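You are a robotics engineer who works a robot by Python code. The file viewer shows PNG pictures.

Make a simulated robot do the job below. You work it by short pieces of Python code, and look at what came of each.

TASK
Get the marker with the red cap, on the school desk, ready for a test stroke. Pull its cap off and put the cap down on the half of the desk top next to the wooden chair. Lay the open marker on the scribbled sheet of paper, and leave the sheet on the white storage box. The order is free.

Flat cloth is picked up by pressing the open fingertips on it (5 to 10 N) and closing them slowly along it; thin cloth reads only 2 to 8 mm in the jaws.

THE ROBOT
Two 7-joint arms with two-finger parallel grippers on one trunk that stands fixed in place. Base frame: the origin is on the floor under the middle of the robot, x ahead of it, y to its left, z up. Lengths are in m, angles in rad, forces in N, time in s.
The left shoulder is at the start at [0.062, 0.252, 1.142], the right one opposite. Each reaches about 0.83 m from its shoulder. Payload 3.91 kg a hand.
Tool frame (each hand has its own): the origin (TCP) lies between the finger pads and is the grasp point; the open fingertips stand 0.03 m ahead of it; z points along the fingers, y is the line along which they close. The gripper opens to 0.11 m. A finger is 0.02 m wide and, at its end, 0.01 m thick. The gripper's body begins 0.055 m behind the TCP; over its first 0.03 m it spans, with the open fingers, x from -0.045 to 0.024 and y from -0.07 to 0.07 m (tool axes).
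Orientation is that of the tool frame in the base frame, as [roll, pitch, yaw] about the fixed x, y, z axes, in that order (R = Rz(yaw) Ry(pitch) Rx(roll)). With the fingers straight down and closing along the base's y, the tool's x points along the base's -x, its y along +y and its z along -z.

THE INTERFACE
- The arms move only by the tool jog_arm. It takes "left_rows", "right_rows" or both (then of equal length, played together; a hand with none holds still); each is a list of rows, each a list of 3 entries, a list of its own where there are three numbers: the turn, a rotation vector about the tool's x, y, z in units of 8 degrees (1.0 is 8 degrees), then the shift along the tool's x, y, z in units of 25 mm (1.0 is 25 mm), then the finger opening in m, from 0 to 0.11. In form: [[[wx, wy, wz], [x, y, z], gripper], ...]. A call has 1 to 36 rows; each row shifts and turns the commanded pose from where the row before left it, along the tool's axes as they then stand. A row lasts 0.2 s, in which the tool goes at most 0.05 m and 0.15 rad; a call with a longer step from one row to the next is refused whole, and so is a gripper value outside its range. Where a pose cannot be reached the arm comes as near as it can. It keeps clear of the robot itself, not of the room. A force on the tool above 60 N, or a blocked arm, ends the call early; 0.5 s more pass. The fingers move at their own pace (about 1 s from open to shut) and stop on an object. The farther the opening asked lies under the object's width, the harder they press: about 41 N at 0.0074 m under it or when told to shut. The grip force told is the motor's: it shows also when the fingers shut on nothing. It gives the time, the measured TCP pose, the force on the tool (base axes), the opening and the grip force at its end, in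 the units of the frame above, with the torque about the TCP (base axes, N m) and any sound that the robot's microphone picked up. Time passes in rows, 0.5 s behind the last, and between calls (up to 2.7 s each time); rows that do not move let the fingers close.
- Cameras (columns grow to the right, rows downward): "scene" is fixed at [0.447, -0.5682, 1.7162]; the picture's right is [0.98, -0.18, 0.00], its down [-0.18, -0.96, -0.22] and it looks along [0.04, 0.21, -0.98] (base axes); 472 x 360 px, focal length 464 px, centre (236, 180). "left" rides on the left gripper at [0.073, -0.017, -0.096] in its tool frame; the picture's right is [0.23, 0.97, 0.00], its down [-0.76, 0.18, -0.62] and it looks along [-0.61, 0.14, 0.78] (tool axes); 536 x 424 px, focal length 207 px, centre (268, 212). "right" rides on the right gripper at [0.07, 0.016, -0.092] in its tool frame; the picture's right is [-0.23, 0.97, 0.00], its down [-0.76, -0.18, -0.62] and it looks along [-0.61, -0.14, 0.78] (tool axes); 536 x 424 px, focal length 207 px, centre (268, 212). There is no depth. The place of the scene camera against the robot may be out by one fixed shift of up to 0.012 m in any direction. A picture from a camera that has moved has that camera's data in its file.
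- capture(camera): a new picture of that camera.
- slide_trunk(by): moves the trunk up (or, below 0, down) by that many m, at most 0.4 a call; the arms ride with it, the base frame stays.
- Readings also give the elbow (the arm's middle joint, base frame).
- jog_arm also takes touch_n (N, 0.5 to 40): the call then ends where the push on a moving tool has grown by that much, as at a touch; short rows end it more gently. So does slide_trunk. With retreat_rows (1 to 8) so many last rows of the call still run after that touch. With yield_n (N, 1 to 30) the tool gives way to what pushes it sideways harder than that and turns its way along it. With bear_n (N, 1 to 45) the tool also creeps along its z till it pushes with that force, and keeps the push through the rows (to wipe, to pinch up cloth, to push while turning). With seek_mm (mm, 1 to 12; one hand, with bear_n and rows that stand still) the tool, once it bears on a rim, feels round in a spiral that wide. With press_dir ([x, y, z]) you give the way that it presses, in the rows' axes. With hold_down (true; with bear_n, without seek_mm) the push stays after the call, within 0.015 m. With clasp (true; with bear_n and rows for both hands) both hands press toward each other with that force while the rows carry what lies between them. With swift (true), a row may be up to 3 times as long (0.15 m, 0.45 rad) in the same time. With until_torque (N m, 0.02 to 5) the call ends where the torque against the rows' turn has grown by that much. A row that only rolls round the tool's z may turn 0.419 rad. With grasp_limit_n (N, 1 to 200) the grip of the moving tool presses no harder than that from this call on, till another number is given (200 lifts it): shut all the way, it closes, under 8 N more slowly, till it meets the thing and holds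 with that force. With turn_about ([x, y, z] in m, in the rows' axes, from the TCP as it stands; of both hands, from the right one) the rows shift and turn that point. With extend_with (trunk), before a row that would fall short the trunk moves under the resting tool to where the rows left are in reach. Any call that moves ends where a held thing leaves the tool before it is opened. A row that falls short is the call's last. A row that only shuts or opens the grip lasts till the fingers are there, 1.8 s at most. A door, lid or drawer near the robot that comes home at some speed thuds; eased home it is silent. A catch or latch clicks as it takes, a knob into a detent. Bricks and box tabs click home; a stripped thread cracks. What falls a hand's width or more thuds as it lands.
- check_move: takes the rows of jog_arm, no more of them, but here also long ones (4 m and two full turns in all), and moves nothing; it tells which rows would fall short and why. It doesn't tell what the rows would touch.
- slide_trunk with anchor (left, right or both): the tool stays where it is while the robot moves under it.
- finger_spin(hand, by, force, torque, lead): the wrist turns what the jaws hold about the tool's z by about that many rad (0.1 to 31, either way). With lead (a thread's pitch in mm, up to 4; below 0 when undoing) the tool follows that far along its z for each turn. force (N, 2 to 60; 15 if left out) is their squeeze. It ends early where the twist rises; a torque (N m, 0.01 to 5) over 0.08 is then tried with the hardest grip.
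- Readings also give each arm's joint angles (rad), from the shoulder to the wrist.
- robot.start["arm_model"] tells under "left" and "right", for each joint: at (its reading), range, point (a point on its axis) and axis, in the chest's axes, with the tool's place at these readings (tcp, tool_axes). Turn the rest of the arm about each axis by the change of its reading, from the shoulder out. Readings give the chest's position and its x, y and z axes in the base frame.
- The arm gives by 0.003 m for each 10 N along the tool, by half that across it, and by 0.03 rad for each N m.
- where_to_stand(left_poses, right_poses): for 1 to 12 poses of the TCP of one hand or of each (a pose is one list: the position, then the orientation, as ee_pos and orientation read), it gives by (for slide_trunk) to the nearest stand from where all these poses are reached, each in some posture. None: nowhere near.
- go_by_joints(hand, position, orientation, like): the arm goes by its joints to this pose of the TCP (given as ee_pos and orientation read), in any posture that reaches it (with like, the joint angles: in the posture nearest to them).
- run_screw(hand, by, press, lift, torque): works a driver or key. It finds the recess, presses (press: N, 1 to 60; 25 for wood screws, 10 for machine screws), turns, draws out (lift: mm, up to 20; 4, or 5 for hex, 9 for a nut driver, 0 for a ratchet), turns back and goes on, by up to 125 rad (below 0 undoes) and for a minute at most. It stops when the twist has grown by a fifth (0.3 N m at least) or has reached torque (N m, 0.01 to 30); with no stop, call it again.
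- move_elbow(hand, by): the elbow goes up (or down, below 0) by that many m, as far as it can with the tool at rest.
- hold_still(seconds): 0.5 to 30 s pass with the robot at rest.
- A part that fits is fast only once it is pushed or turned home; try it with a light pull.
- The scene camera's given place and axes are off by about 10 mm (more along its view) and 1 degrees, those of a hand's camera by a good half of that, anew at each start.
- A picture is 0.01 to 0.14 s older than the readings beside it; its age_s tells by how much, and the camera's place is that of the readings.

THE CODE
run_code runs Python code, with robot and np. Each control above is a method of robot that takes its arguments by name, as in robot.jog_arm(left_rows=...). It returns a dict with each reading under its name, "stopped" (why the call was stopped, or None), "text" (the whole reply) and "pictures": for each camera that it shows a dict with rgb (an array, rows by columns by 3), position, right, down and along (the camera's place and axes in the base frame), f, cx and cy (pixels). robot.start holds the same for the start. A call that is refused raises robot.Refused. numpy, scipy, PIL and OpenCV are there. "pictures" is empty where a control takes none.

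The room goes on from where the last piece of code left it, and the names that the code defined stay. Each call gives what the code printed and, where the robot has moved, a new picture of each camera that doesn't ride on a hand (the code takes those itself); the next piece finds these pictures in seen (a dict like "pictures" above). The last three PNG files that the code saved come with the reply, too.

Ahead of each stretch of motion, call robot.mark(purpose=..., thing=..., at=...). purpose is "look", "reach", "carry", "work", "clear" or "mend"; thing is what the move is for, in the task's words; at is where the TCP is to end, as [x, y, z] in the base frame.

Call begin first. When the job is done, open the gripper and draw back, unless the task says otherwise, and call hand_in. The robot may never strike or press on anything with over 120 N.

Request:
begin()

```text
The code runs in /workdir/runs/start0.
time: 0.0
left_ee_pos: [0.4271, -0.0628, 1.1089]
left_orientation: [-3.141, 0.0, -3.14]
left_ft_force: [1.0, 0.5, 0.8]
left_torque: [-0.01, 0.01, 0.02]
left_finger_gap: 0.11
left_grasp_force: 0.2
left_joint angles: [2.334, 0.044, -1.445, 1.511, -1.272, 1.721, -1.63]
left_elbow: [0.3797, 0.237, 1.2461]
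right_ee_pos: [0.3851, -0.4612, 1.1175]
right_orientation: [3.141, 0.0, -3.14]
right_ft_force: [-0.3, -0.4, -0.3]
right_torque: [0.02, -0.02, -0.01]
right_finger_gap: 0.11
right_grasp_force: 0.0
right_joint angles: [0.452, 1.963, 0.23, 1.916, 2.016, -1.632, 0.407]
right_elbow: [0.0919, -0.5572, 1.2749]
trunk travel left (down, up): [-0.405, 0.109]
chest position: [0.0446, 0.0, 1.1506]
chest axes: [[0.8966, 0.0002, -0.4429], [-0.0002, 1.0, 0.0], [0.4429, 0.0001, 0.8966]]
at 0 s; pictures: scene
```

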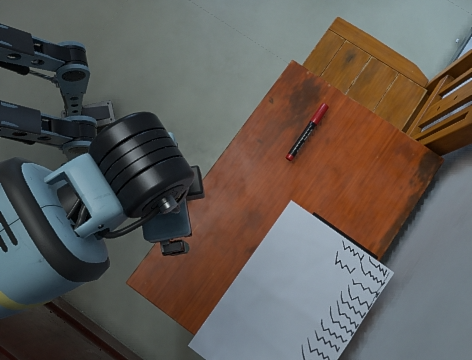

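```python
from PIL import Image
import cv2
print(robot.start.keys())
print(robot.start['text'])
print(robot.start['arm_model'])
P={}
for c in ['scene','left','right']:
    r=robot.capture(camera=c)
    p=r['pictures'][c]; P[c]=p
    print(c,{k:v for k,v in p.items() if k!='rgb'})
    im=Image.fromarray(p['rgb']); im=im.resize((im.width*3 if c=='scene' else im.width*2,im.height*3 if c=='scene' else im.height*2),Image.LANCZOS); im.save(c+'.png')
```

```text
dict_keys(['stopped', 'text', 'time', 'left_ee_pos', 'left_orientation', 'left_ft_force', 'left_torque', 'left_finger_gap', 'left_grasp_force', 'left_joint angles', 'left_elbow', 'right_ee_pos', 'right_orientation', 'right_ft_force', 'right_torque', 'right_finger_gap', 'right_grasp_force', 'right_joint angles', 'right_elbow', 'trunk travel left (down, up)', 'chest position', 'chest axes', 'pictures', 'arm_model'])
time: 0.0
left_ee_pos: [0.4271, -0.0628, 1.1089]
left_orientation: [-3.141, 0.0, -3.14]
left_ft_force: [1.0, 0.5, 0.8]
left_torque: [-0.01, 0.01, 0.02]
left_finger_gap: 0.11
left_grasp_force: 0.2
left_joint angles: [2.334, 0.044, -1.445, 1.511, -1.272, 1.721, -1.63]
left_elbow: [0.3797, 0.237, 1.2461]
right_ee_pos: [0.3851, -0.4612, 1.1175]
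right_orientation: [3.141, 0.0, -3.14]
right_ft_force: [-0.3, -0.4, -0.3]
right_torque: [0.02, -0.02, -0.01]
right_finger_gap: 0.11
right_grasp_force: 0.0
right_joint angles: [0.452, 1.963, 0.23, 1.916, 2.016, -1.632, 0.407]
right_elbow: [0.0919, -0.5572, 1.2749]
trunk travel left (down, up): [-0.405, 0.109]
chest position: [0.0446, 0.0, 1.1506]
chest axes: [[0.8966, 0.0002, -0.4429], [-0.0002, 1.0, 0.0], [0.4429, 0.0001, 0.8966]]
{'left': {'at': [2.33333, 0.04294, -1.44566, 1.51076, -1.27287, 1.72107, -1.62979], 'range': [[-1.15192, 2.96706], [-0.40143, 2.56563], [-2.56563, 2.56563], [0.03491, 2.51327], [-2.86234, 2.86234], [-2.00713, 2.00713], [-3.00197, 3.00197]], 'point': [[0.02, 0.182, 0.0], [0.02, 0.252, 0.0], [0.0921, 0.2563, 0.0689], [0.2588, 0.2366, 0.2333], [0.2793, 0.1426, 0.2695], [0.2768, -0.0635, 0.3032], [0.3012, -0.0635, 0.2538]], 'axis': [[0.0, -1.0, 0.0], [-0.6908, 0.0, 0.7231], [-0.7224, -0.043, -0.6901], [0.6892, -0.1247, -0.7137], [0.012, 0.9869, -0.1609], [0.8948, 0.0613, 0.4422], [-0.443, -0.0001, 0.8965]], 'slides': [False, False, False, False, False, False, False], 'tcp': [0.361, -0.0635, 0.1328], 'tool_axes': [[-0.8965, -0.0022, -0.443], [-0.0021, 1.0, -0.0009], [0.443, 0.0001, -0.8965]]}, 'right': {'at': [0.45169, 1.96402, 0.22951, 1.91602, 2.01498, -1.63223, 0.40614], 'range': [[-1.15192, 2.96706], [-0.40143, 2.56563], [-2.56563, 2.56563], [0.03491, 2.51327], [-2.86234, 2.86234], [-2.00713, 2.00713], [-3.00197, 3.00197]], 'point': [[0.02, -0.182, 0.0], [0.02, -0.252, 0.0], [0.0033, -0.3442, 0.0344], [-0.0121, -0.5568, 0.1331], [0.0692, -0.5432, 0.1944], [0.2352, -0.4608, 0.2908], [0.2596, -0.4608, 0.2415]], 'axis': [[0.0, -1.0, 0.0], [-0.8997, 0.0, -0.4365], [-0.1672, -0.9237, 0.3447], [-0.5973, 0.3731, 0.7099], [0.7947, 0.3946, 0.4613], [0.3543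, -0.9185, 0.1754], [0.4432, -0.0002, -0.8964]], 'slides': [False, False, False, False, False, False, False], 'tcp': [0.3194, -0.4608, 0.1205], 'tool_axes': [[-0.8964, -0.0003, -0.4432], [-0.0002, 1.0, -0.0004], [0.4432, -0.0002, -0.8964]]}}
scene {'position': array([ 0.447 , -0.5682,  1.7162]), 'right': array([ 0.9837, -0.1801,  0.    ]), 'down': array([-0.1758, -0.9601, -0.2173]), 'along': array([ 0.0391,  0.2138, -0.9761]), 'f': 464.1, 'cx': 236.0, 'cy': 180.0, 'age_s': 0.045}
left {'position': array([ 0.3556, -0.0801,  1.2056]), 'right': array([-2.309e-01,  9.730e-01,  6.000e-04]), 'down': array([0.7607, 0.1802, 0.6237]), 'along': array([ 0.6067,  0.1445, -0.7816]), 'f': 207.0, 'cx': 268.0, 'cy': 212.0, 'age_s': 0.032}
right {'position': array([ 0.3142, -0.4455,  1.2105]), 'right': array([2.260e-01, 9.742e-01, 9.000e-04]), 'down': array([ 0.7621, -0.1773,  0.6227]), 'along': array([ 0.6067, -0.1401, -0.7824]), 'f': 207.0, 'cx': 268.0, 'cy': 212.0, 'age_s': 0.046}
at 0 s; pictures: scene.png, left.png, right.png
```

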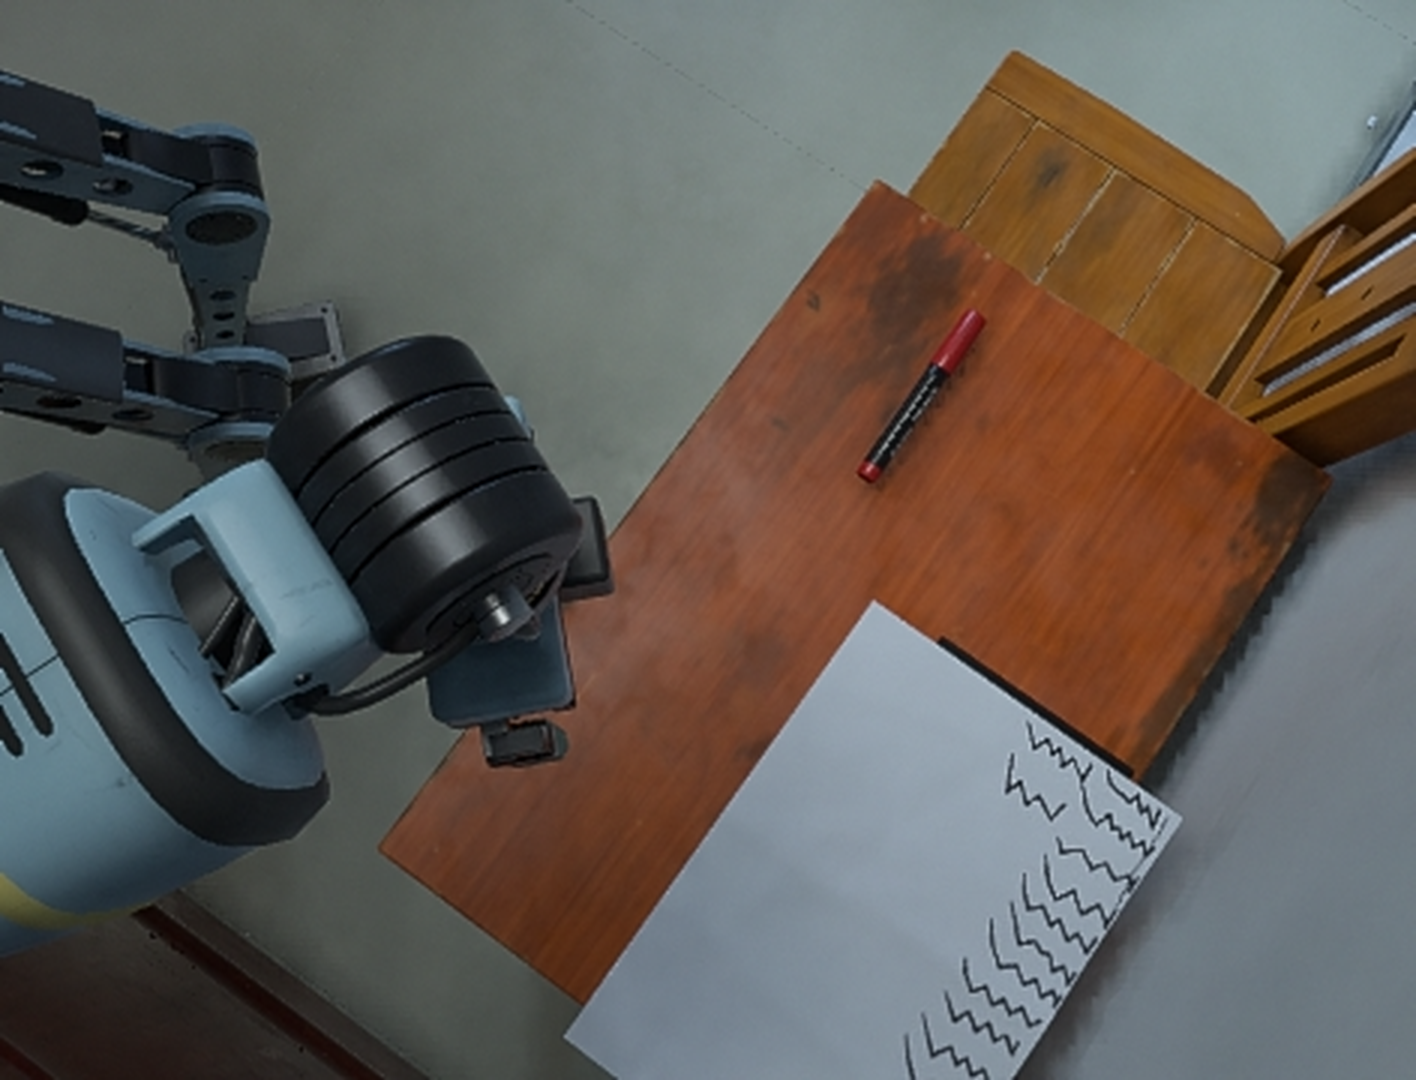

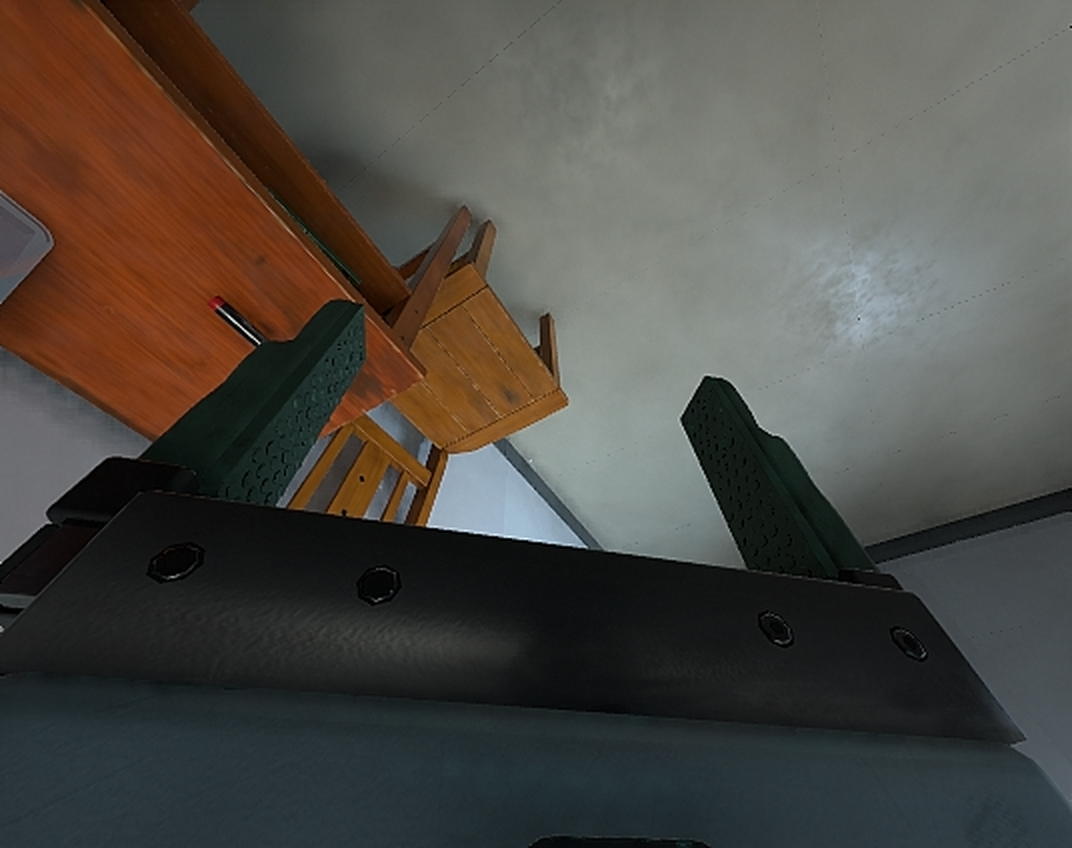

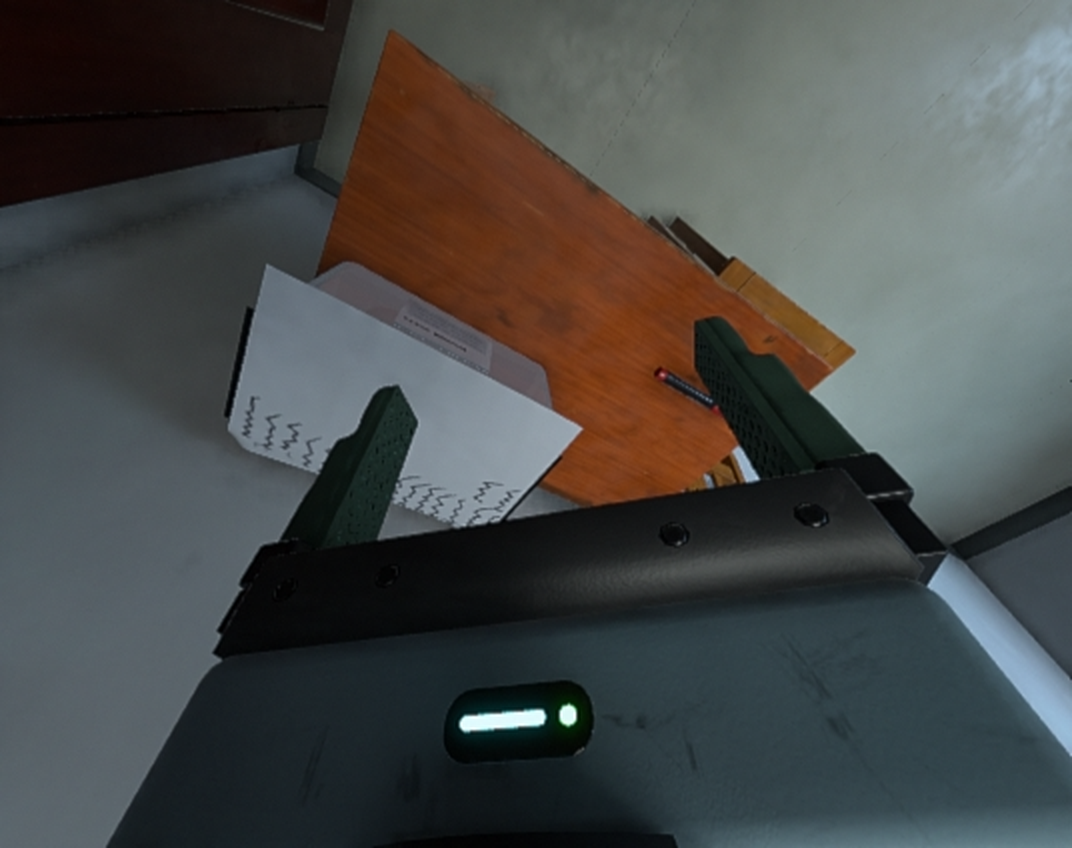

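```python
from scipy.spatial.transform import Rotation as Ro
np.set_printoptions(precision=4,suppress=True)
def ray(p,u,v):
    d=p['along']+p['right']*(u-p['cx'])/p['f']+p['down']*(v-p['cy'])/p['f']
    return np.array(p['position']),d/np.linalg.norm(d)
def tri(obs):
    A=np.zeros((3,3));b=np.zeros(3);rs=[]
    for p,u,v in obs:
        o,d=ray(p,u,v);M=np.eye(3)-np.outer(d,d);A+=M;b+=M@o;rs.append((o,M))
    x=np.linalg.solve(A,b)
    return x,[round(float(np.linalg.norm(M@(x-o))),4) for o,M in rs]
def onz(p,u,v,z):
    o,d=ray(p,u,v);return o+d*(z-o[2])/d[2]
def proj(p,x):
    d=np.array(x)-p['position'];z=d@p['along']
    return np.array([p['cx']+p['f']*(d@p['right'])/z,p['cy']+p['f']*(d@p['down'])/z])
S,L,R=P['scene'],P['left'],P['right']
print('deskA',tri([(S,379/3,851/3),(R,390/2,31/2)]))
print('deskB',tri([(S,877/3,180/3),(L,425/2,373/2)]))
print('tail',tri([(S,866/3,477/3),(L,213/2,301/2),(R,658/2,373/2)]))
print('spot',tri([(S,813/3,299/3),(L,260/2,261/2),(R,770/2,340/2)]))
print('paper1',tri([(S,875/3,600/3),(R,582/2,429/2)]))
print('paper2',tri([(S,565/3,1037/3),(R,266/2,264/2)]))
def crop(p,box,s,name):
    im=Image.fromarray(p['rgb']).crop(box);im.resize((im.width*s,im.height*s),Image.BICUBIC).save(name)
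crop(S,(270,90,350,170),12,'a.png')
crop(R,(100,110,320,290),6,'b.png')
crop(L,(0,70,230,240),6,'c.png')
```

```text
deskA (array([ 0.2562, -0.5309,  0.8479]), [0.0064, 0.0064])
deskB (array([ 0.6392, -0.1396,  0.8014]), [0.0127, 0.0127])
tail (array([ 0.5917, -0.3561,  0.8041]), [0.012, 0.0035, 0.0095])
spot (array([ 0.542 , -0.2627,  0.8649]), [0.0419, 0.0334, 0.012])
paper1 (array([ 0.5673, -0.4518,  0.9084]), [0.0074, 0.0074])
paper2 (array([ 0.357 , -0.6497,  0.9186]), [0.0048, 0.0048])
at 0 s; pictures: a.png, b.png, c.png
```

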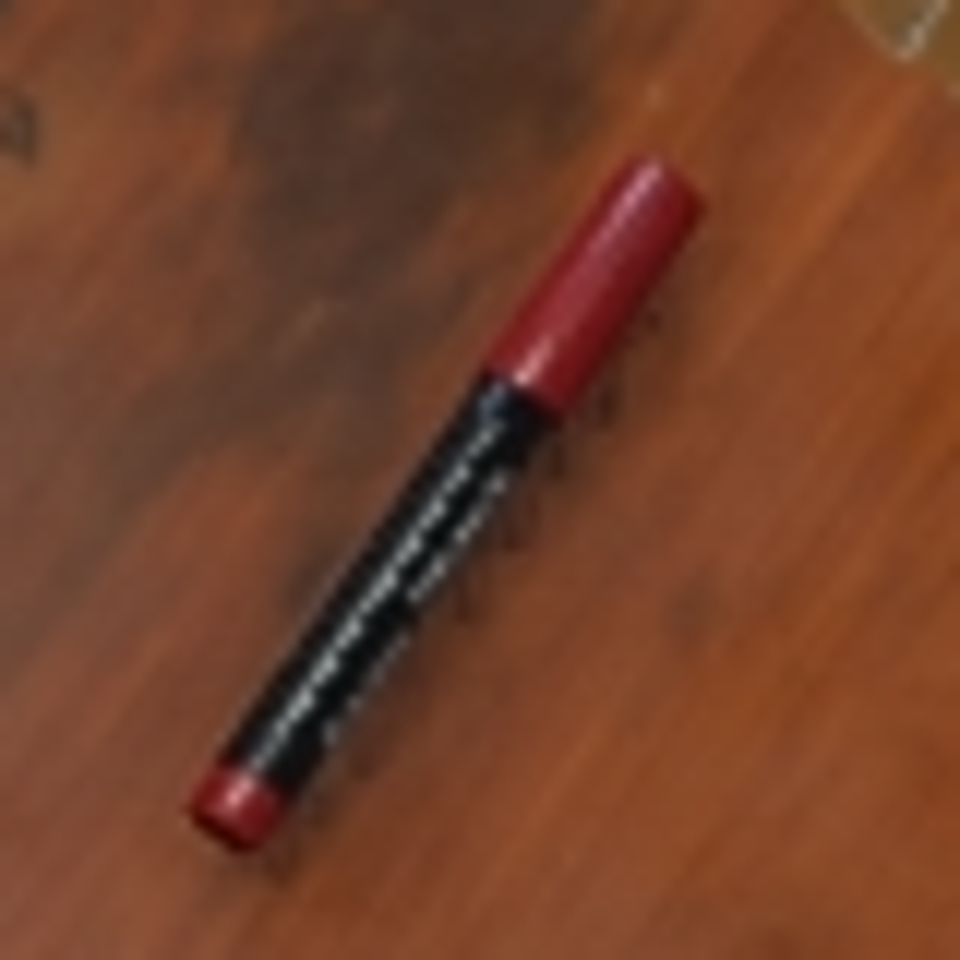

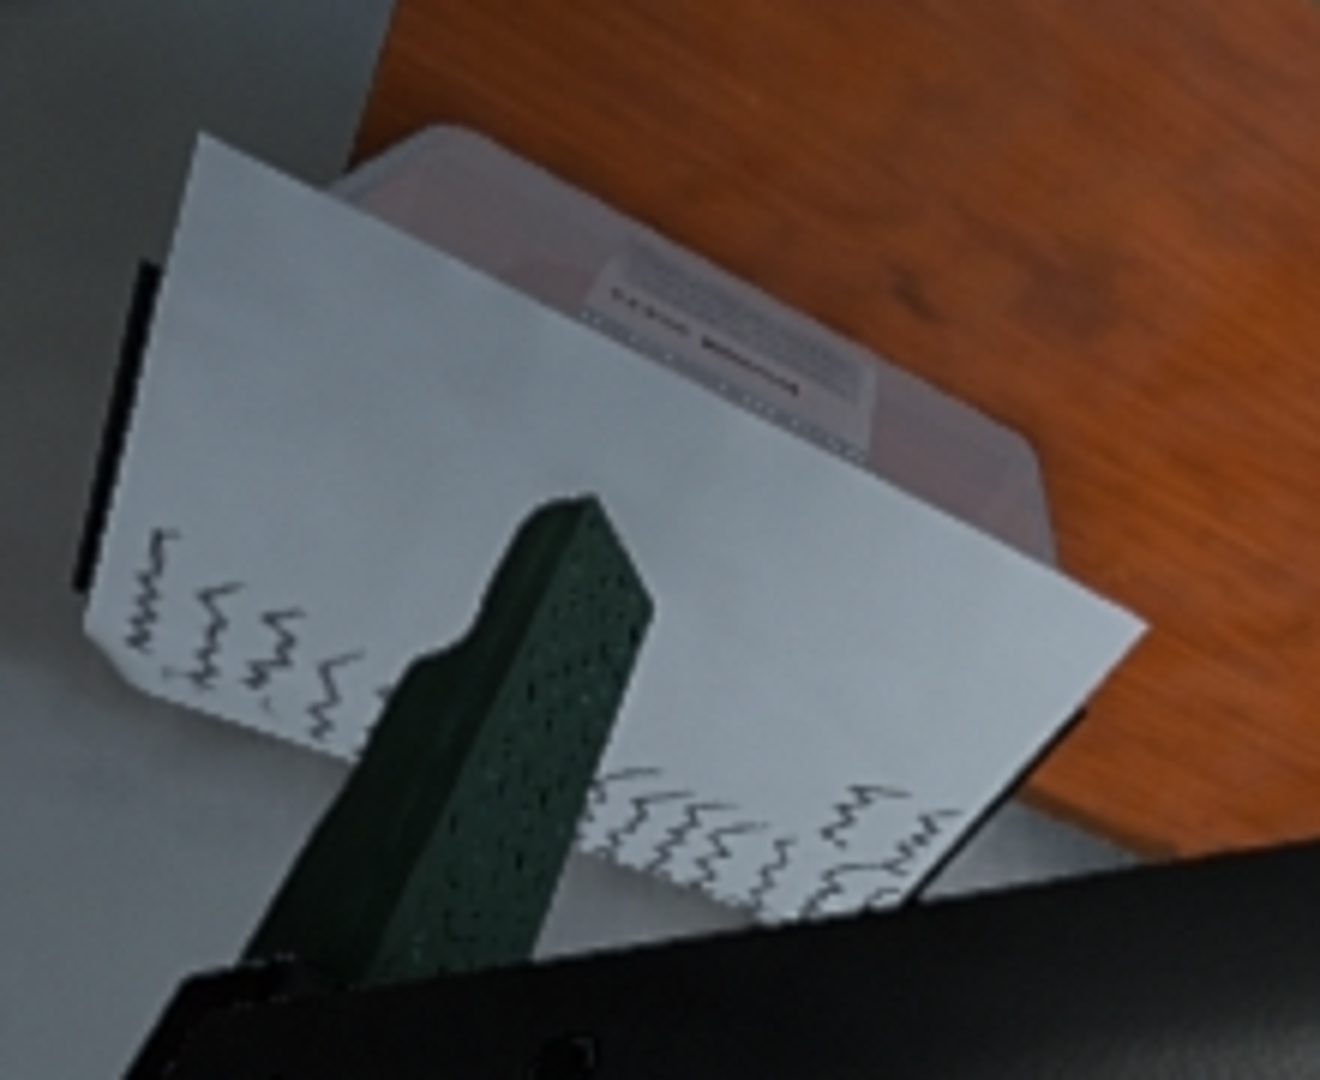

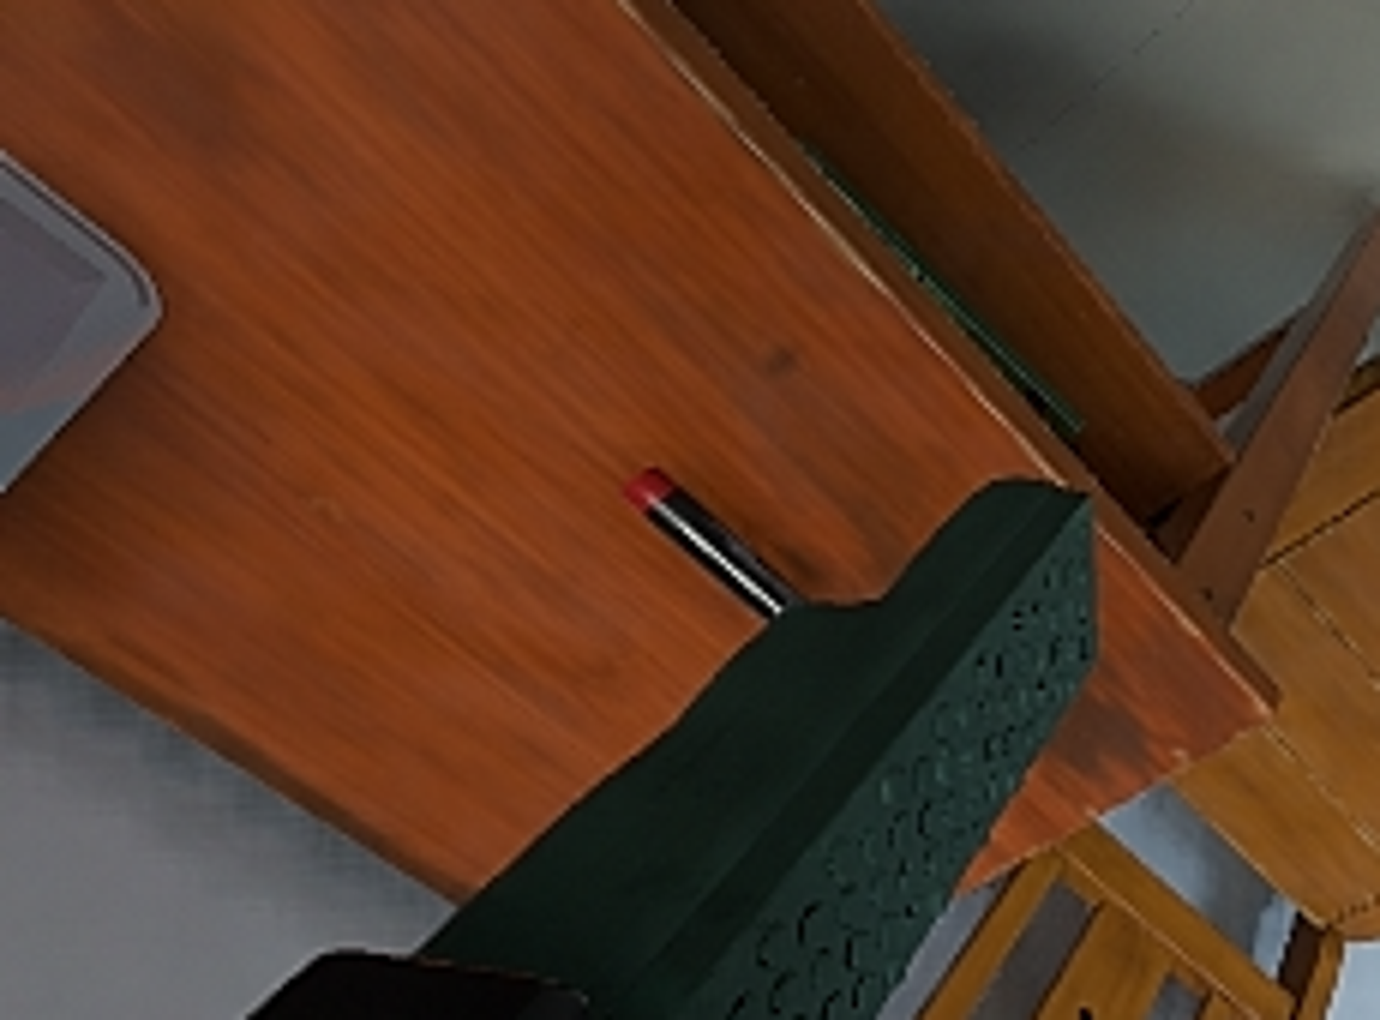

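```python
from scipy.optimize import least_squares
def adj(p,e):
    Rm=Ro.from_rotvec(e[3:6]).as_matrix();q=dict(p)
    q['position']=p['position']+e[:3]
    for k in('right','down','along'):q[k]=Rm@p[k]
    return q
obs={'A':('d',[(0,379/3,851/3),(2,390/2,31/2)]),
'B':('d',[(0,877/3,180/3),(1,1272/6,70+712/6)]),
'tail':('m',[(0,270+222/12,90+828/12),(1,636/6,70+482/6),(2,658/2,373/2)]),
's1':('d',[(0,813/3,299/3),(2,770/2,340/2)]),
's2':('d',[(0,780/3,423/3),(1,780/6,70+361/6)]),
's3':('d',[(0,752/3,750/3),(2,100+908/6,110+290/6)]),
'p1':('p',[(0,875/3,600/3),(2,100+1150/6,110+625/6)]),
'p2':('p',[(0,565/3,1037/3),(2,100+200/6,110+130/6)])}
names=list(obs)
def res(x):
    cams=[adj(c,x[6*i:6*i+6]) for i,c in enumerate([S,L,R])]
    r=[]
    for i,s in enumerate([1,.55,.55]): r+=list(x[6*i:6*i+3]/(0.008*s))+list(x[6*i+3:6*i+6]/(0.012*s))
    for j,n in enumerate(names):
        k,o=obs[n];z={'d':x[18],'m':x[18]+0.008,'p':x[19]}[k]
        X=[x[20+2*j],x[21+2*j],z]
        for c,u,v in o:r+=list((proj(cams[c],X)-[u,v])/1.0)
    return np.array(r)
x0=np.r_[np.zeros(18),.8,.9,np.tile([.5,-.4],len(names))]
s=least_squares(res,x0);x=s.x
print(x[:18].reshape(3,6),x[18:20],np.sqrt(np.diag(np.linalg.inv(s.jac.T@s.jac)))[18:20]);print(dict(zip(names,x[20:].reshape(-1,2))));print(res(x))
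S2=adj(S,x[:6]);zd,zp=x[18:20]
for n,u,v,z in[('tail',270+222/12,90+828/12,zd+.008),('joint',270+525/12,90+392/12,zd+.008),('captip',270+675/12,90+178/12,zd+.008),('A',379/3,851/3,zd),('B',877/3,180/3,zd),('C',1332/3,477/3,zd),('p1',875/3,200,zp),('p2',565/3,1037/3,zp),('p3',1183/3,818/3,zp)]:
    print(n,onz(S2,u,v,z))
def ori(az,t):
    az,t=np.radians([az,t]);f=np.array([np.cos(az),np.sin(az),0]);Z=np.array([0,0,1.])
    z=-Z*np.cos(t)+f*np.sin(t);xx=-f*np.cos(t)-Z*np.sin(t)
    return Ro.from_matrix(np.c_[xx,np.cross(z,xx),z])
def pose(p,Rr):return [float(a) for a in p]+[float(a) for a in Rr.as_euler('xyz')]
for lp in [(0.56,-0.29),(0.60,-0.30),(0.62,-0.33)]:
  for t in (30,40):
    r=robot.where_to_stand(left_poses=[pose([*lp,0.83],ori(-50,t))]);print(lp,t,r['text'])
print(robot.where_to_stand(right_poses=[pose([.62,-.33,0.83],ori(46,0)),pose([.53,-.62,0.93],ori(46,0)),pose([.48,-.25,0.95],ori(110,0))])['text'])
```

```text
[[ 0.0043 -0.0045 -0.0144 -0.0168 -0.0038  0.0057]
 [ 0.0038  0.004  -0.0027  0.0065 -0.0024  0.0025]
 [-0.0051 -0.0026  0.0071 -0.0006  0.0007 -0.0015]] [0.7722 0.8936] [0.008 0.007]
{'A': array([ 0.2447, -0.551 ]), 'B': array([ 0.6567, -0.1442]), 'tail': array([ 0.6042, -0.3632]), 's1': array([ 0.5942, -0.2282]), 's2': array([ 0.5538, -0.3129]), 's3': array([ 0.4941, -0.53  ]), 'p1': array([ 0.5762, -0.4619]), 'p2': array([ 0.36  , -0.6714])}
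[ 0.5375 -0.5685 -1.8058 -1.3976 -0.3187  0.4713  0.8593  0.9081 -0.618
  0.9851 -0.3652  0.3841 -1.1549 -0.5954  1.6112 -0.0876  0.1038 -0.2209
  0.3381 -0.3985 -0.3545 -0.1272 -0.2851 -0.4767 -0.593   0.2304  0.147
  0.4657  0.6442 -0.3387 -0.1344  0.1422  0.0422  0.7033  0.7388  0.1898
 -0.3184  0.3596  0.182   0.3308 -0.3267  0.1065  0.1415  0.3835 -0.0189
 -0.183  -0.2057  0.0238  0.4509 -0.2555 -0.2783 -0.2819]
tail [ 0.6041 -0.3622  0.7802]
joint [ 0.6713 -0.2948  0.7802]
captip [ 0.7054 -0.2609  0.7802]
A [ 0.2439 -0.5516  0.7722]
B [ 0.657  -0.1454  0.7722]
C [ 0.9229 -0.416   0.7722]
p1 [ 0.5761 -0.4621  0.8936]
p2 [ 0.3591 -0.6717  0.8936]
p3 [ 0.7243 -0.616   0.8936]
(0.56, -0.29) 30 by: None
(0.56, -0.29) 40 by: None
(0.6, -0.3) 30 by: None
(0.6, -0.3) 40 by: None
(0.62, -0.33) 30 by: None
(0.62, -0.33) 40 by: None
by: -0.1
at 0 s; pictures: scene
```

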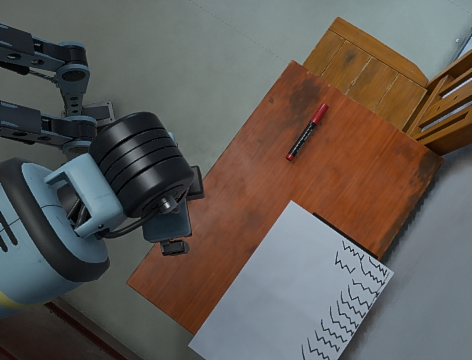

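```python
A=np.array([.2439,-.5516]);B=np.array([.657,-.1454]);u=(B-A)/np.linalg.norm(B-A);v=np.array([u[1],-u[0]])
flip=Ro.from_euler('z',np.pi)
for d in (0.03,0.06,0.09,0.12):
  lp=A+u*0.43+v*d
  for t in (30,45,55,65,75):
    out=[]
    for fl in (0,1):
      Rr=ori(-45,t)*(flip if fl else Ro.identity())
      p=np.r_[lp,0.782]-Rr.apply([0,0,0.025])
      r=robot.where_to_stand(left_poses=[pose(p,Rr)]);out.append(r['text'])
    print(d,lp,t,out)
```

```text
0.03 [ 0.5715 -0.2715] 30 ['by: None', 'by: None']
0.03 [ 0.5715 -0.2715] 45 ['by: None', 'by: -0.2']
0.03 [ 0.5715 -0.2715] 55 ['by: -0.2', 'by: -0.2']
0.03 [ 0.5715 -0.2715] 65 ['by: -0.2', 'by: -0.2']
0.03 [ 0.5715 -0.2715] 75 ['by: -0.2', 'by: -0.2']
0.06 [ 0.5926 -0.2929] 30 ['by: None', 'by: None']
0.06 [ 0.5926 -0.2929] 45 ['by: None', 'by: None']
0.06 [ 0.5926 -0.2929] 55 ['by: None', 'by: None']
0.06 [ 0.5926 -0.2929] 65 ['by: -0.2', 'by: -0.2']
0.06 [ 0.5926 -0.2929] 75 ['by: -0.4', 'by: -0.3']
0.09 [ 0.6136 -0.3143] 30 ['by: None', 'by: None']
0.09 [ 0.6136 -0.3143] 45 ['by: None', 'by: None']
0.09 [ 0.6136 -0.3143] 55 ['by: None', 'by: None']
0.09 [ 0.6136 -0.3143] 65 ['by: None', 'by: None']
0.09 [ 0.6136 -0.3143] 75 ['by: -0.2', 'by: -0.2']
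0.12 [ 0.6346 -0.3357] 30 ['by: None', 'by: None']
0.12 [ 0.6346 -0.3357] 45 ['by: None', 'by: None']
0.12 [ 0.6346 -0.3357] 55 ['by: None', 'by: None']
0.12 [ 0.6346 -0.3357] 65 ['by: None', 'by: None']
0.12 [ 0.6346 -0.3357] 75 ['by: None', 'by: None']
at 0 s; pictures: scene
```

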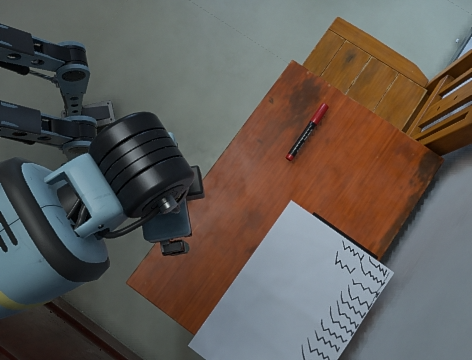

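```python
import time
t0=time.time()
for z in (1.142,1.04,0.94,0.84,0.74):
    out=[]
    for xx in (0.80,0.82,0.84,0.86,0.88,0.90):
        out.append((xx,robot.where_to_stand(left_poses=[pose([xx,0.252,z],ori(0,90)*flip)])['text'][4:]))
    print(z,out,time.time()-t0)
for s_ in (0.43,0.5):
 for d in (0.06,0.08):
  lp=A+u*s_+v*d
  for az in (-45,-60):
    out=[]
    for t in (45,55,65,75):
      Rr=ori(az,t)*flip
      p=np.r_[lp,0.782]-Rr.apply([0,0,0.025])
      out.append((t,robot.where_to_stand(left_poses=[pose(p,Rr)])['text'][4:]))
    print(s_,d,az,out,time.time()-t0)
```

```text
solution.py:74: UserWarning: Gimbal lock detected. Setting third angle to zero since it is not possible to uniquely determine all angles.
1.142 [(0.8, '-0.1'), (0.82, '-0.1'), (0.84, '-0.1'), (0.86, '-0.1'), (0.88, 'None'), (0.9, 'None')] 0.6336526870727539
1.04 [(0.8, '-0.2'), (0.82, '-0.2'), (0.84, '-0.2'), (0.86, '-0.2'), (0.88, '-0.2'), (0.9, 'None')] 1.3004581928253174
0.94 [(0.8, '-0.2'), (0.82, '-0.3'), (0.84, '-0.3'), (0.86, '-0.3'), (0.88, '-0.3'), (0.9, '-0.3')] 1.9673717021942139
0.84 [(0.8, '-0.3'), (0.82, '-0.3'), (0.84, '-0.3'), (0.86, '-0.4'), (0.88, '-0.4'), (0.9, '-0.4')] 2.6114377975463867
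0.74 [(0.8, '-0.3'), (0.82, '-0.3'), (0.84, '-0.4'), (0.86, '-0.4'), (0.88, '-0.4'), (0.9, '-0.4')] 3.283137321472168
0.43 0.06 -45 [(45, 'None'), (55, 'None'), (65, '-0.2'), (75, '-0.3')] 3.7321836948394775
0.43 0.06 -60 [(45, 'None'), (55, '-0.4'), (65, '-0.3'), (75, '-0.3')] 4.170646905899048
0.43 0.08 -45 [(45, 'None'), (55, 'None'), (65, '-0.2'), (75, '-0.3')] 4.645179033279419
0.43 0.08 -60 [(45, 'None'), (55, 'None'), (65, '-0.3'), (75, '-0.4')] 5.091993093490601
0.5 0.06 -45 [(45, '-0.2'), (55, '-0.3'), (65, '-0.3'), (75, '-0.3')] 5.5504865646362305
0.5 0.06 -60 [(45, '-0.3'), (55, '-0.3'), (65, '-0.3'), (75, '-0.3')] 6.00534987449646
0.5 0.08 -45 [(45, 'None'), (55, '-0.4'), (65, '-0.3'), (75, '-0.4')] 6.443124055862427
0.5 0.08 -60 [(45, 'None'), (55, '-0.3'), (65, '-0.3'), (75, '-0.4')] 6.910797357559204
at 0 s; pictures: scene
```

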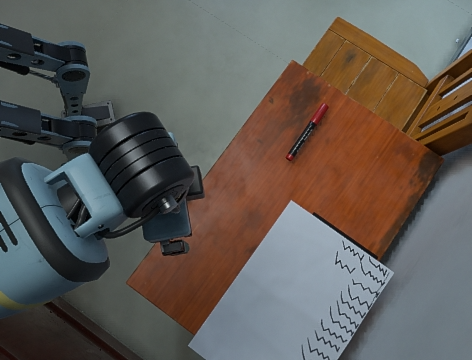

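```python
import warnings;warnings.filterwarnings('ignore')
for fl in (1,0):
 for zc in (0.782,0.81):
  for s_ in (0.46,0.49):
   for d in (0.06,0.08,0.10):
    lp=A+u*s_+v*d
    out=[]
    for az in (-50,-65):
      for t in (45,55,65,75):
        Rr=ori(az,t)*(flip if fl else Ro.identity())
        p=np.r_[lp,zc]-Rr.apply([0,0,0.022])
        out.append(robot.where_to_stand(left_poses=[pose(p,Rr)])['text'][4:])
      out.append('|')
    print(fl,zc,s_,d,' '.join(out))
```

```text
1 0.782 0.46 0.06 None -0.3 -0.3 -0.3 | None -0.3 -0.3 -0.4 |
1 0.782 0.46 0.08 None None -0.3 -0.4 | None -0.4 -0.3 -0.4 |
1 0.782 0.46 0.1 None None None -0.3 | None None -0.3 -0.4 |
1 0.782 0.49 0.06 -0.2 -0.3 -0.3 -0.3 | -0.4 -0.3 -0.3 -0.4 |
1 0.782 0.49 0.08 None -0.4 -0.3 -0.4 | None -0.3 -0.3 -0.4 |
1 0.782 0.49 0.1 None None -0.3 -0.4 | None None -0.4 -0.4 |
1 0.81 0.46 0.06 None -0.3 -0.3 -0.3 | None -0.3 -0.3 -0.3 |
1 0.81 0.46 0.08 None None -0.3 -0.3 | None -0.2 -0.3 -0.3 |
1 0.81 0.46 0.1 None None None -0.3 | None None -0.4 -0.4 |
1 0.81 0.49 0.06 -0.2 -0.3 -0.3 -0.3 | None -0.3 -0.3 -0.4 |
1 0.81 0.49 0.08 None -0.2 -0.3 -0.3 | None -0.3 -0.3 -0.4 |
1 0.81 0.49 0.1 None None -0.4 -0.3 | None None -0.3 -0.4 |
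0 0.782 0.46 0.06 None -0.2 -0.3 -0.3 | -0.2 -0.3 -0.3 -0.4 |
0 0.782 0.46 0.08 None None -0.2 -0.4 | None -0.2 -0.3 -0.4 |
0 0.782 0.46 0.1 None None None -0.3 | None None -0.3 -0.4 |
0 0.782 0.49 0.06 -0.2 -0.3 -0.3 -0.3 | -0.2 -0.3 -0.3 -0.4 |
0 0.782 0.49 0.08 None -0.2 -0.3 -0.4 | None -0.3 -0.3 -0.4 |
0 0.782 0.49 0.1 None None -0.2 -0.4 | None None -0.4 -0.4 |
0 0.81 0.46 0.06 None -0.2 -0.3 -0.3 | None -0.3 -0.3 -0.3 |
0 0.81 0.46 0.08 None None -0.2 -0.3 | None -0.2 -0.3 -0.3 |
0 0.81 0.46 0.1 None None None -0.2 | None None -0.2 -0.4 |
0 0.81 0.49 0.06 -0.1 -0.3 -0.3 -0.3 | -0.2 -0.3 -0.3 -0.4 |
0 0.81 0.49 0.08 None -0.2 -0.3 -0.3 | None -0.3 -0.3 -0.4 |
0 0.81 0.49 0.1 None None -0.2 -0.3 | None None -0.3 -0.4 |
at 0 s; pictures: scene
```

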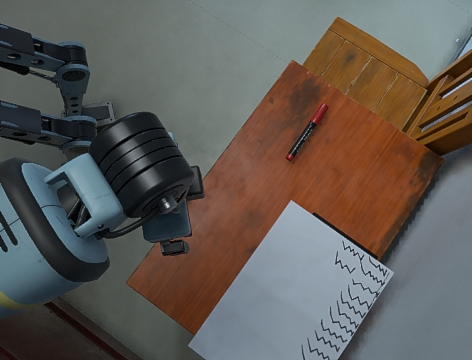

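```python
def tcp(pt,Rr,k=0.022):return np.array(pt)-Rr.apply([0,0,k])
Rl=ori(-52,55)
lplace=pose(tcp([*(A+u*0.48+v*0.07),0.782],Rl),Rl)
for azm,cp in((110,[0.55,-0.25,0.90]),(120,[0.58,-0.24,0.88]),(100,[0.52,-0.27,0.90])):
    f=np.array([np.cos(np.radians(azm)),np.sin(np.radians(azm)),0])
    Rh=ori(azm-180,55);lh=pose(tcp(cp,Rh),Rh)
    Rr=ori(azm,0);rh=pose(tcp(np.array(cp)-0.08*f,Rr),Rr)
    rg=pose([.632,-.334,.804],ori(45,0));rp=pose([.52,-.62,.927],ori(45,0));rp2=pose([.52,-.62,.927],ori(azm,0))
    print(azm,[robot.where_to_stand(left_poses=[q])['text'] for q in(lplace,lh)],[robot.where_to_stand(right_poses=[q])['text'] for q in(rg,rh,rp,rp2)],robot.where_to_stand(left_poses=[lplace,lh],right_poses=[rg,rh,rp,rp2])['text'])
```

```text
110 ['by: -0.3', 'by: -0.2'] ['by: -0.3', 'by: -0.1', 'by: -0.1', 'by: -0.1'] by: -0.2
120 ['by: -0.3', 'by: -0.2'] ['by: -0.3', 'by: -0.1', 'by: -0.1', 'by: -0.1'] by: -0.2
100 ['by: -0.3', 'by: -0.2'] ['by: -0.3', 'by: 0.0', 'by: -0.1', 'by: -0.1'] by: -0.2
at 0 s; pictures: scene
```

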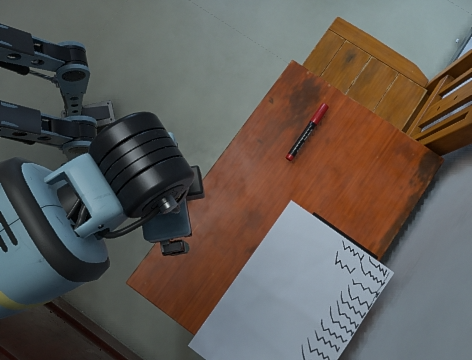

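```python
robot.mark(purpose="reach",thing="marker with the red cap",at=[0.385,-0.461,0.878])
st=robot.slide_trunk(by=-0.24);print(st['text'])
def cap(c,name=None,s=2):
    p=robot.capture(camera=c)['pictures'][c]
    im=Image.fromarray(p['rgb']);im.resize((im.width*s,im.height*s),Image.LANCZOS).save((name or c)+'.png');return p
R1=cap('right');L1=cap('left')
```

```text
time: 3.6
left_ee_pos: [0.4285, -0.0633, 0.8719]
left_orientation: [-3.139, 0.002, -3.139]
left_ft_force: [0.0, -0.7, -0.4]
left_torque: [0.03, -0.01, -0.01]
left_finger_gap: 0.11
left_grasp_force: 0.0
left_joint angles: [2.402, 0.005, -1.211, 1.679, -1.414, 1.913, -1.417]
left_elbow: [0.4415, 0.228, 0.9547]
right_ee_pos: [0.385, -0.4605, 0.8786]
right_orientation: [-3.141, 0.004, 3.141]
right_ft_force: [0.3, -0.3, -1.2]
right_torque: [0.01, 0.0, -0.01]
right_finger_gap: 0.11
right_grasp_force: 0.0
right_joint angles: [1.108, 1.756, 0.024, 2.065, 1.932, -1.847, 0.51]
right_elbow: [0.1131, -0.5818, 0.9724]
trunk travel left (down, up): [-0.165, 0.349]
chest position: [0.096, 0.0002, 0.9174]
chest axes: [[0.7549, 0.0, -0.6558], [0.0, 1.0, 0.0], [0.6558, 0.0, 0.7549]]
at 4 s; pictures: scene, right.png, left.png
```

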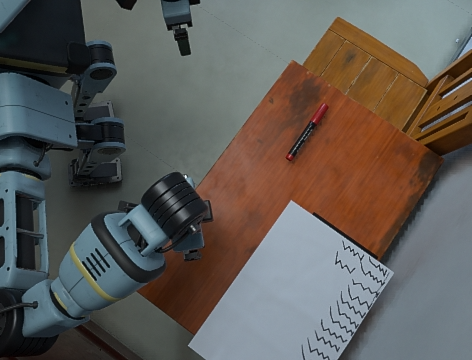

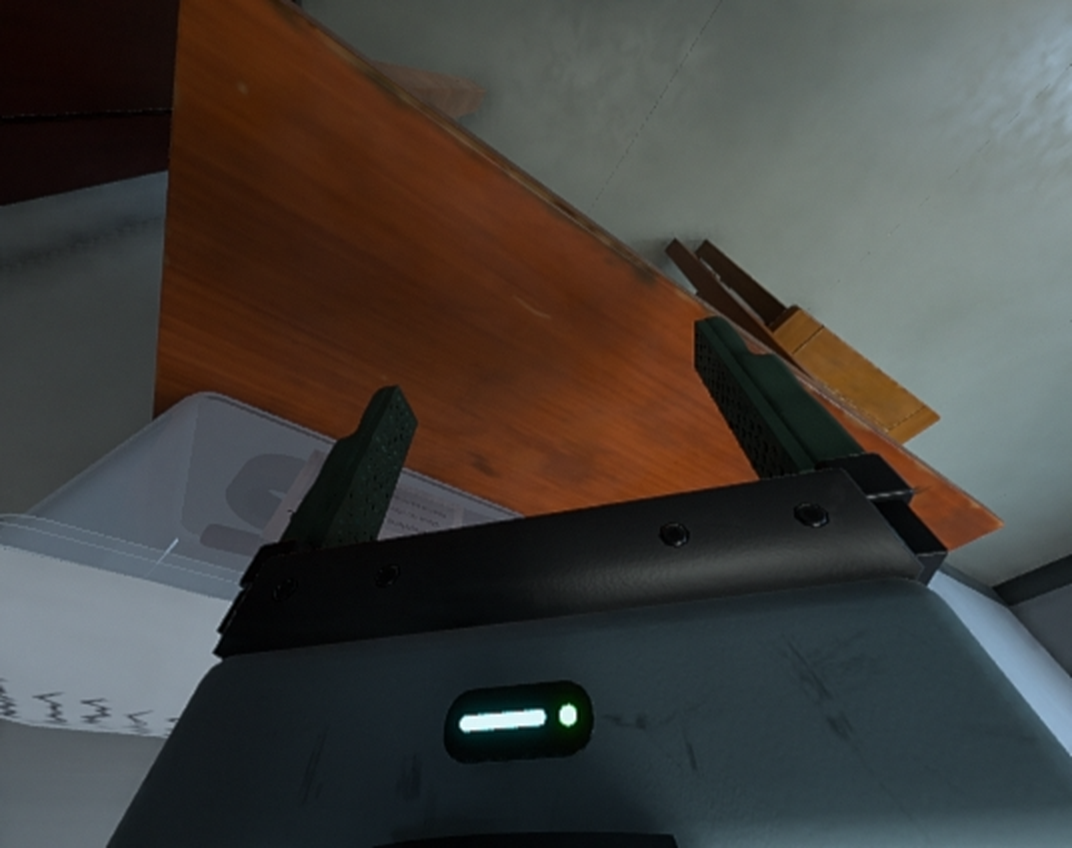

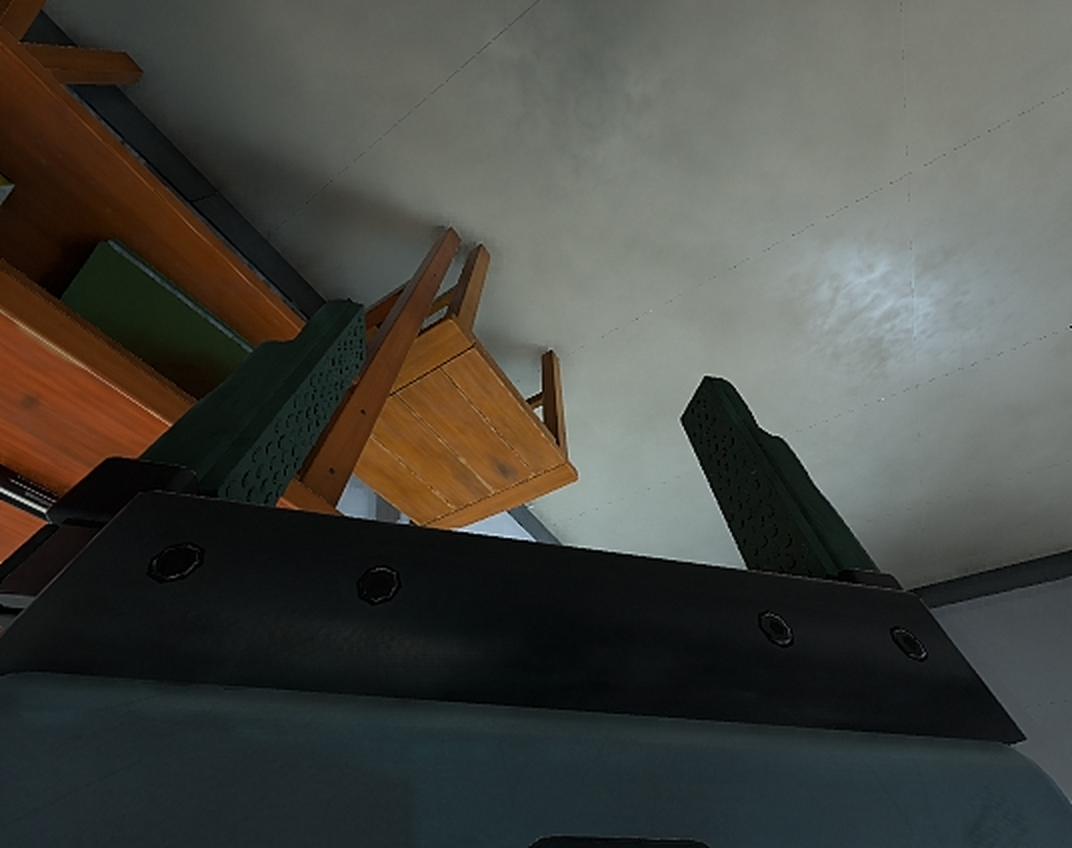

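```python
from scipy.spatial.transform import Slerp
from scipy.interpolate import PchipInterpolator
def cur(h):return np.array(st[h+'_ee_pos']),Ro.from_euler('xyz',st[h+'_orientation'])
def path(h,wps,n,g0,g1=None,start=None,ease=True):
    """smooth path through waypoints [(pos,Rot)], n rows"""
    p0,R0=start or cur(h);g1=g0 if g1 is None else g1
    ps=np.array([p0]+[w[0] for w in wps]);Rs=Ro.concatenate([R0]+[w[1] for w in wps])
    seg=[max(np.linalg.norm(ps[i+1]-ps[i])/0.05,(Rs[i].inv()*Rs[i+1]).magnitude()/0.15,1e-6) for i in range(len(wps))]
    T=np.r_[0,np.cumsum(seg)];T/=T[-1]
    a=np.linspace(0,1,n+1)
    if ease:
        w=np.minimum(np.minimum(np.arange(1,n+1),np.arange(n,0,-1))/3.,1);a=np.r_[0,np.cumsum(w)/w.sum()];a[-1]=1
    pp=PchipInterpolator(T,ps)(a);RR=Slerp(T,Rs)(np.clip(a,0,1))
    rows=[]
    for i in range(n):
        rows.append([[float(k) for k in (RR[i].inv()*RR[i+1]).as_rotvec()/np.radians(8)],[float(k) for k in RR[i].inv().apply(pp[i+1]-pp[i])/0.025],float(g0+(g1-g0)*(i+1)/n)])
    return rows
def still(g,n):return [[[0,0,0],[0,0,0],g] for _ in range(n)]
def longrows(h,wps,g):
    p,Rr=cur(h);rows=[]
    for q,Q in wps:
        rows.append([[float(k) for k in (Rr.inv()*Q).as_rotvec()/np.radians(8)],[float(k) for k in Rr.inv().apply(np.array(q)-p)/0.025],g]);p,Rr=np.array(q),Q
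    return rows
print('s3',tri([(R,100+908/6,110+290/6),(R1,482/2,464/2)]),'s2',tri([(L,780/6,70+361/6),(L1,30/2,402/2)]))
print('B',onz(R1,1003/2,524/2,.772))
azm=110;cp=np.array([0.56,-0.25,0.88]);f=np.array([np.cos(np.radians(azm)),np.sin(np.radians(azm)),0])
Rh=ori(azm-180,55);Rr=ori(azm,0)
print(robot.check_move(right_rows=longrows('right',[([.62,-.346,.865],ori(45,0)),([.632,-.334,.804],ori(45,0)),([.62,-.334,.88],ori(50,0)),(tcp(cp-.08*f,Rr),Rr),(tcp(cp-.13*f,Rr),Rr),([.58,-.45,.98],Rr),([.52,-.62,.927],Rr)],0.05))['text'])
for d in (0.07,0.08,0.09,0.10):
  print(d,robot.check_move(left_rows=longrows('left',[(tcp(cp+.06*f,Rh),Rh),(tcp(cp,Rh),Rh),(tcp([*(A+u*0.48+v*d),0.782],Rl),Rl)],0.05))['text'])
```

```text
s3 (array([ 0.4969, -0.5254,  0.7701]), [0.0007, 0.0007]) s2 (array([ 0.5441, -0.3155,  0.7845]), [0.0003, 0.0003])
B [ 0.6483 -0.1557  0.772 ]
every row is in reach
0.07 every row is in reach
0.08 every row is in reach
0.09 left hand would fall short: row 3 (row 3: the arm would meet the robot's body; short by 0.008 m and 0.017 rad; the last pose is in reach with the trunk moved by 0.05 m; with extend_with the robot looks for a place from which the rows are in reach)
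0.1 left hand would fall short: row 3 (row 3: the arm would meet the robot's body; short by 0.024 m and 0.052 rad; no clear posture reaches the last pose from here; it does with the tool turned by [-0.209, -0.157, 0.0] rad about the base axes; with extend_with the robot looks for a place from which the rows are in reach)
at 4 s; pictures: scene
```

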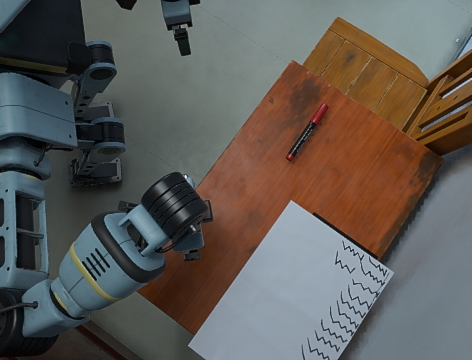

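```python
robot.mark(purpose="reach",thing="marker with the red cap",at=[0.624,-0.340,0.862])
rows=path('right',[([.52,-.375,.885],ori(28,0)),([.624,-.340,.862],ori(45,0))],12,0.11,0.05)
st=robot.jog_arm(right_rows=rows);print(st['text'])
R2=cap('right')
```

```text
time: 6.5
left_ee_pos: [0.428, -0.0634, 0.8718]
left_orientation: [-3.139, 0.002, -3.139]
left_ft_force: [-0.6, 0.4, -0.3]
left_torque: [0.02, 0.01, 0.0]
left_finger_gap: 0.11
left_grasp_force: 0.1
left_joint angles: [2.402, 0.005, -1.21, 1.677, -1.412, 1.913, -1.417]
left_elbow: [0.4427, 0.2251, 0.9502]
right_ee_pos: [0.6252, -0.3407, 0.861]
right_orientation: [3.141, -0.005, -2.351]
right_ft_force: [0.1, 0.6, 0.4]
right_torque: [0.0, -0.03, -0.01]
right_finger_gap: 0.0502
right_grasp_force: 0.1
right_joint angles: [-0.183, 2.452, 0.873, 1.326, 2.114, -1.499, -0.356]
right_elbow: [0.3374, -0.444, 1.0581]
right joints allow a turn about the tool's z of: [3.316, -2.618]
trunk travel left (down, up): [-0.165, 0.349]
chest position: [0.0952, -0.0006, 0.9165]
chest axes: [[0.7548, 0.0001, -0.656], [-0.0001, 1.0, 0.0], [0.656, 0.0, 0.7548]]
at 6 s; pictures: scene, right.png
```

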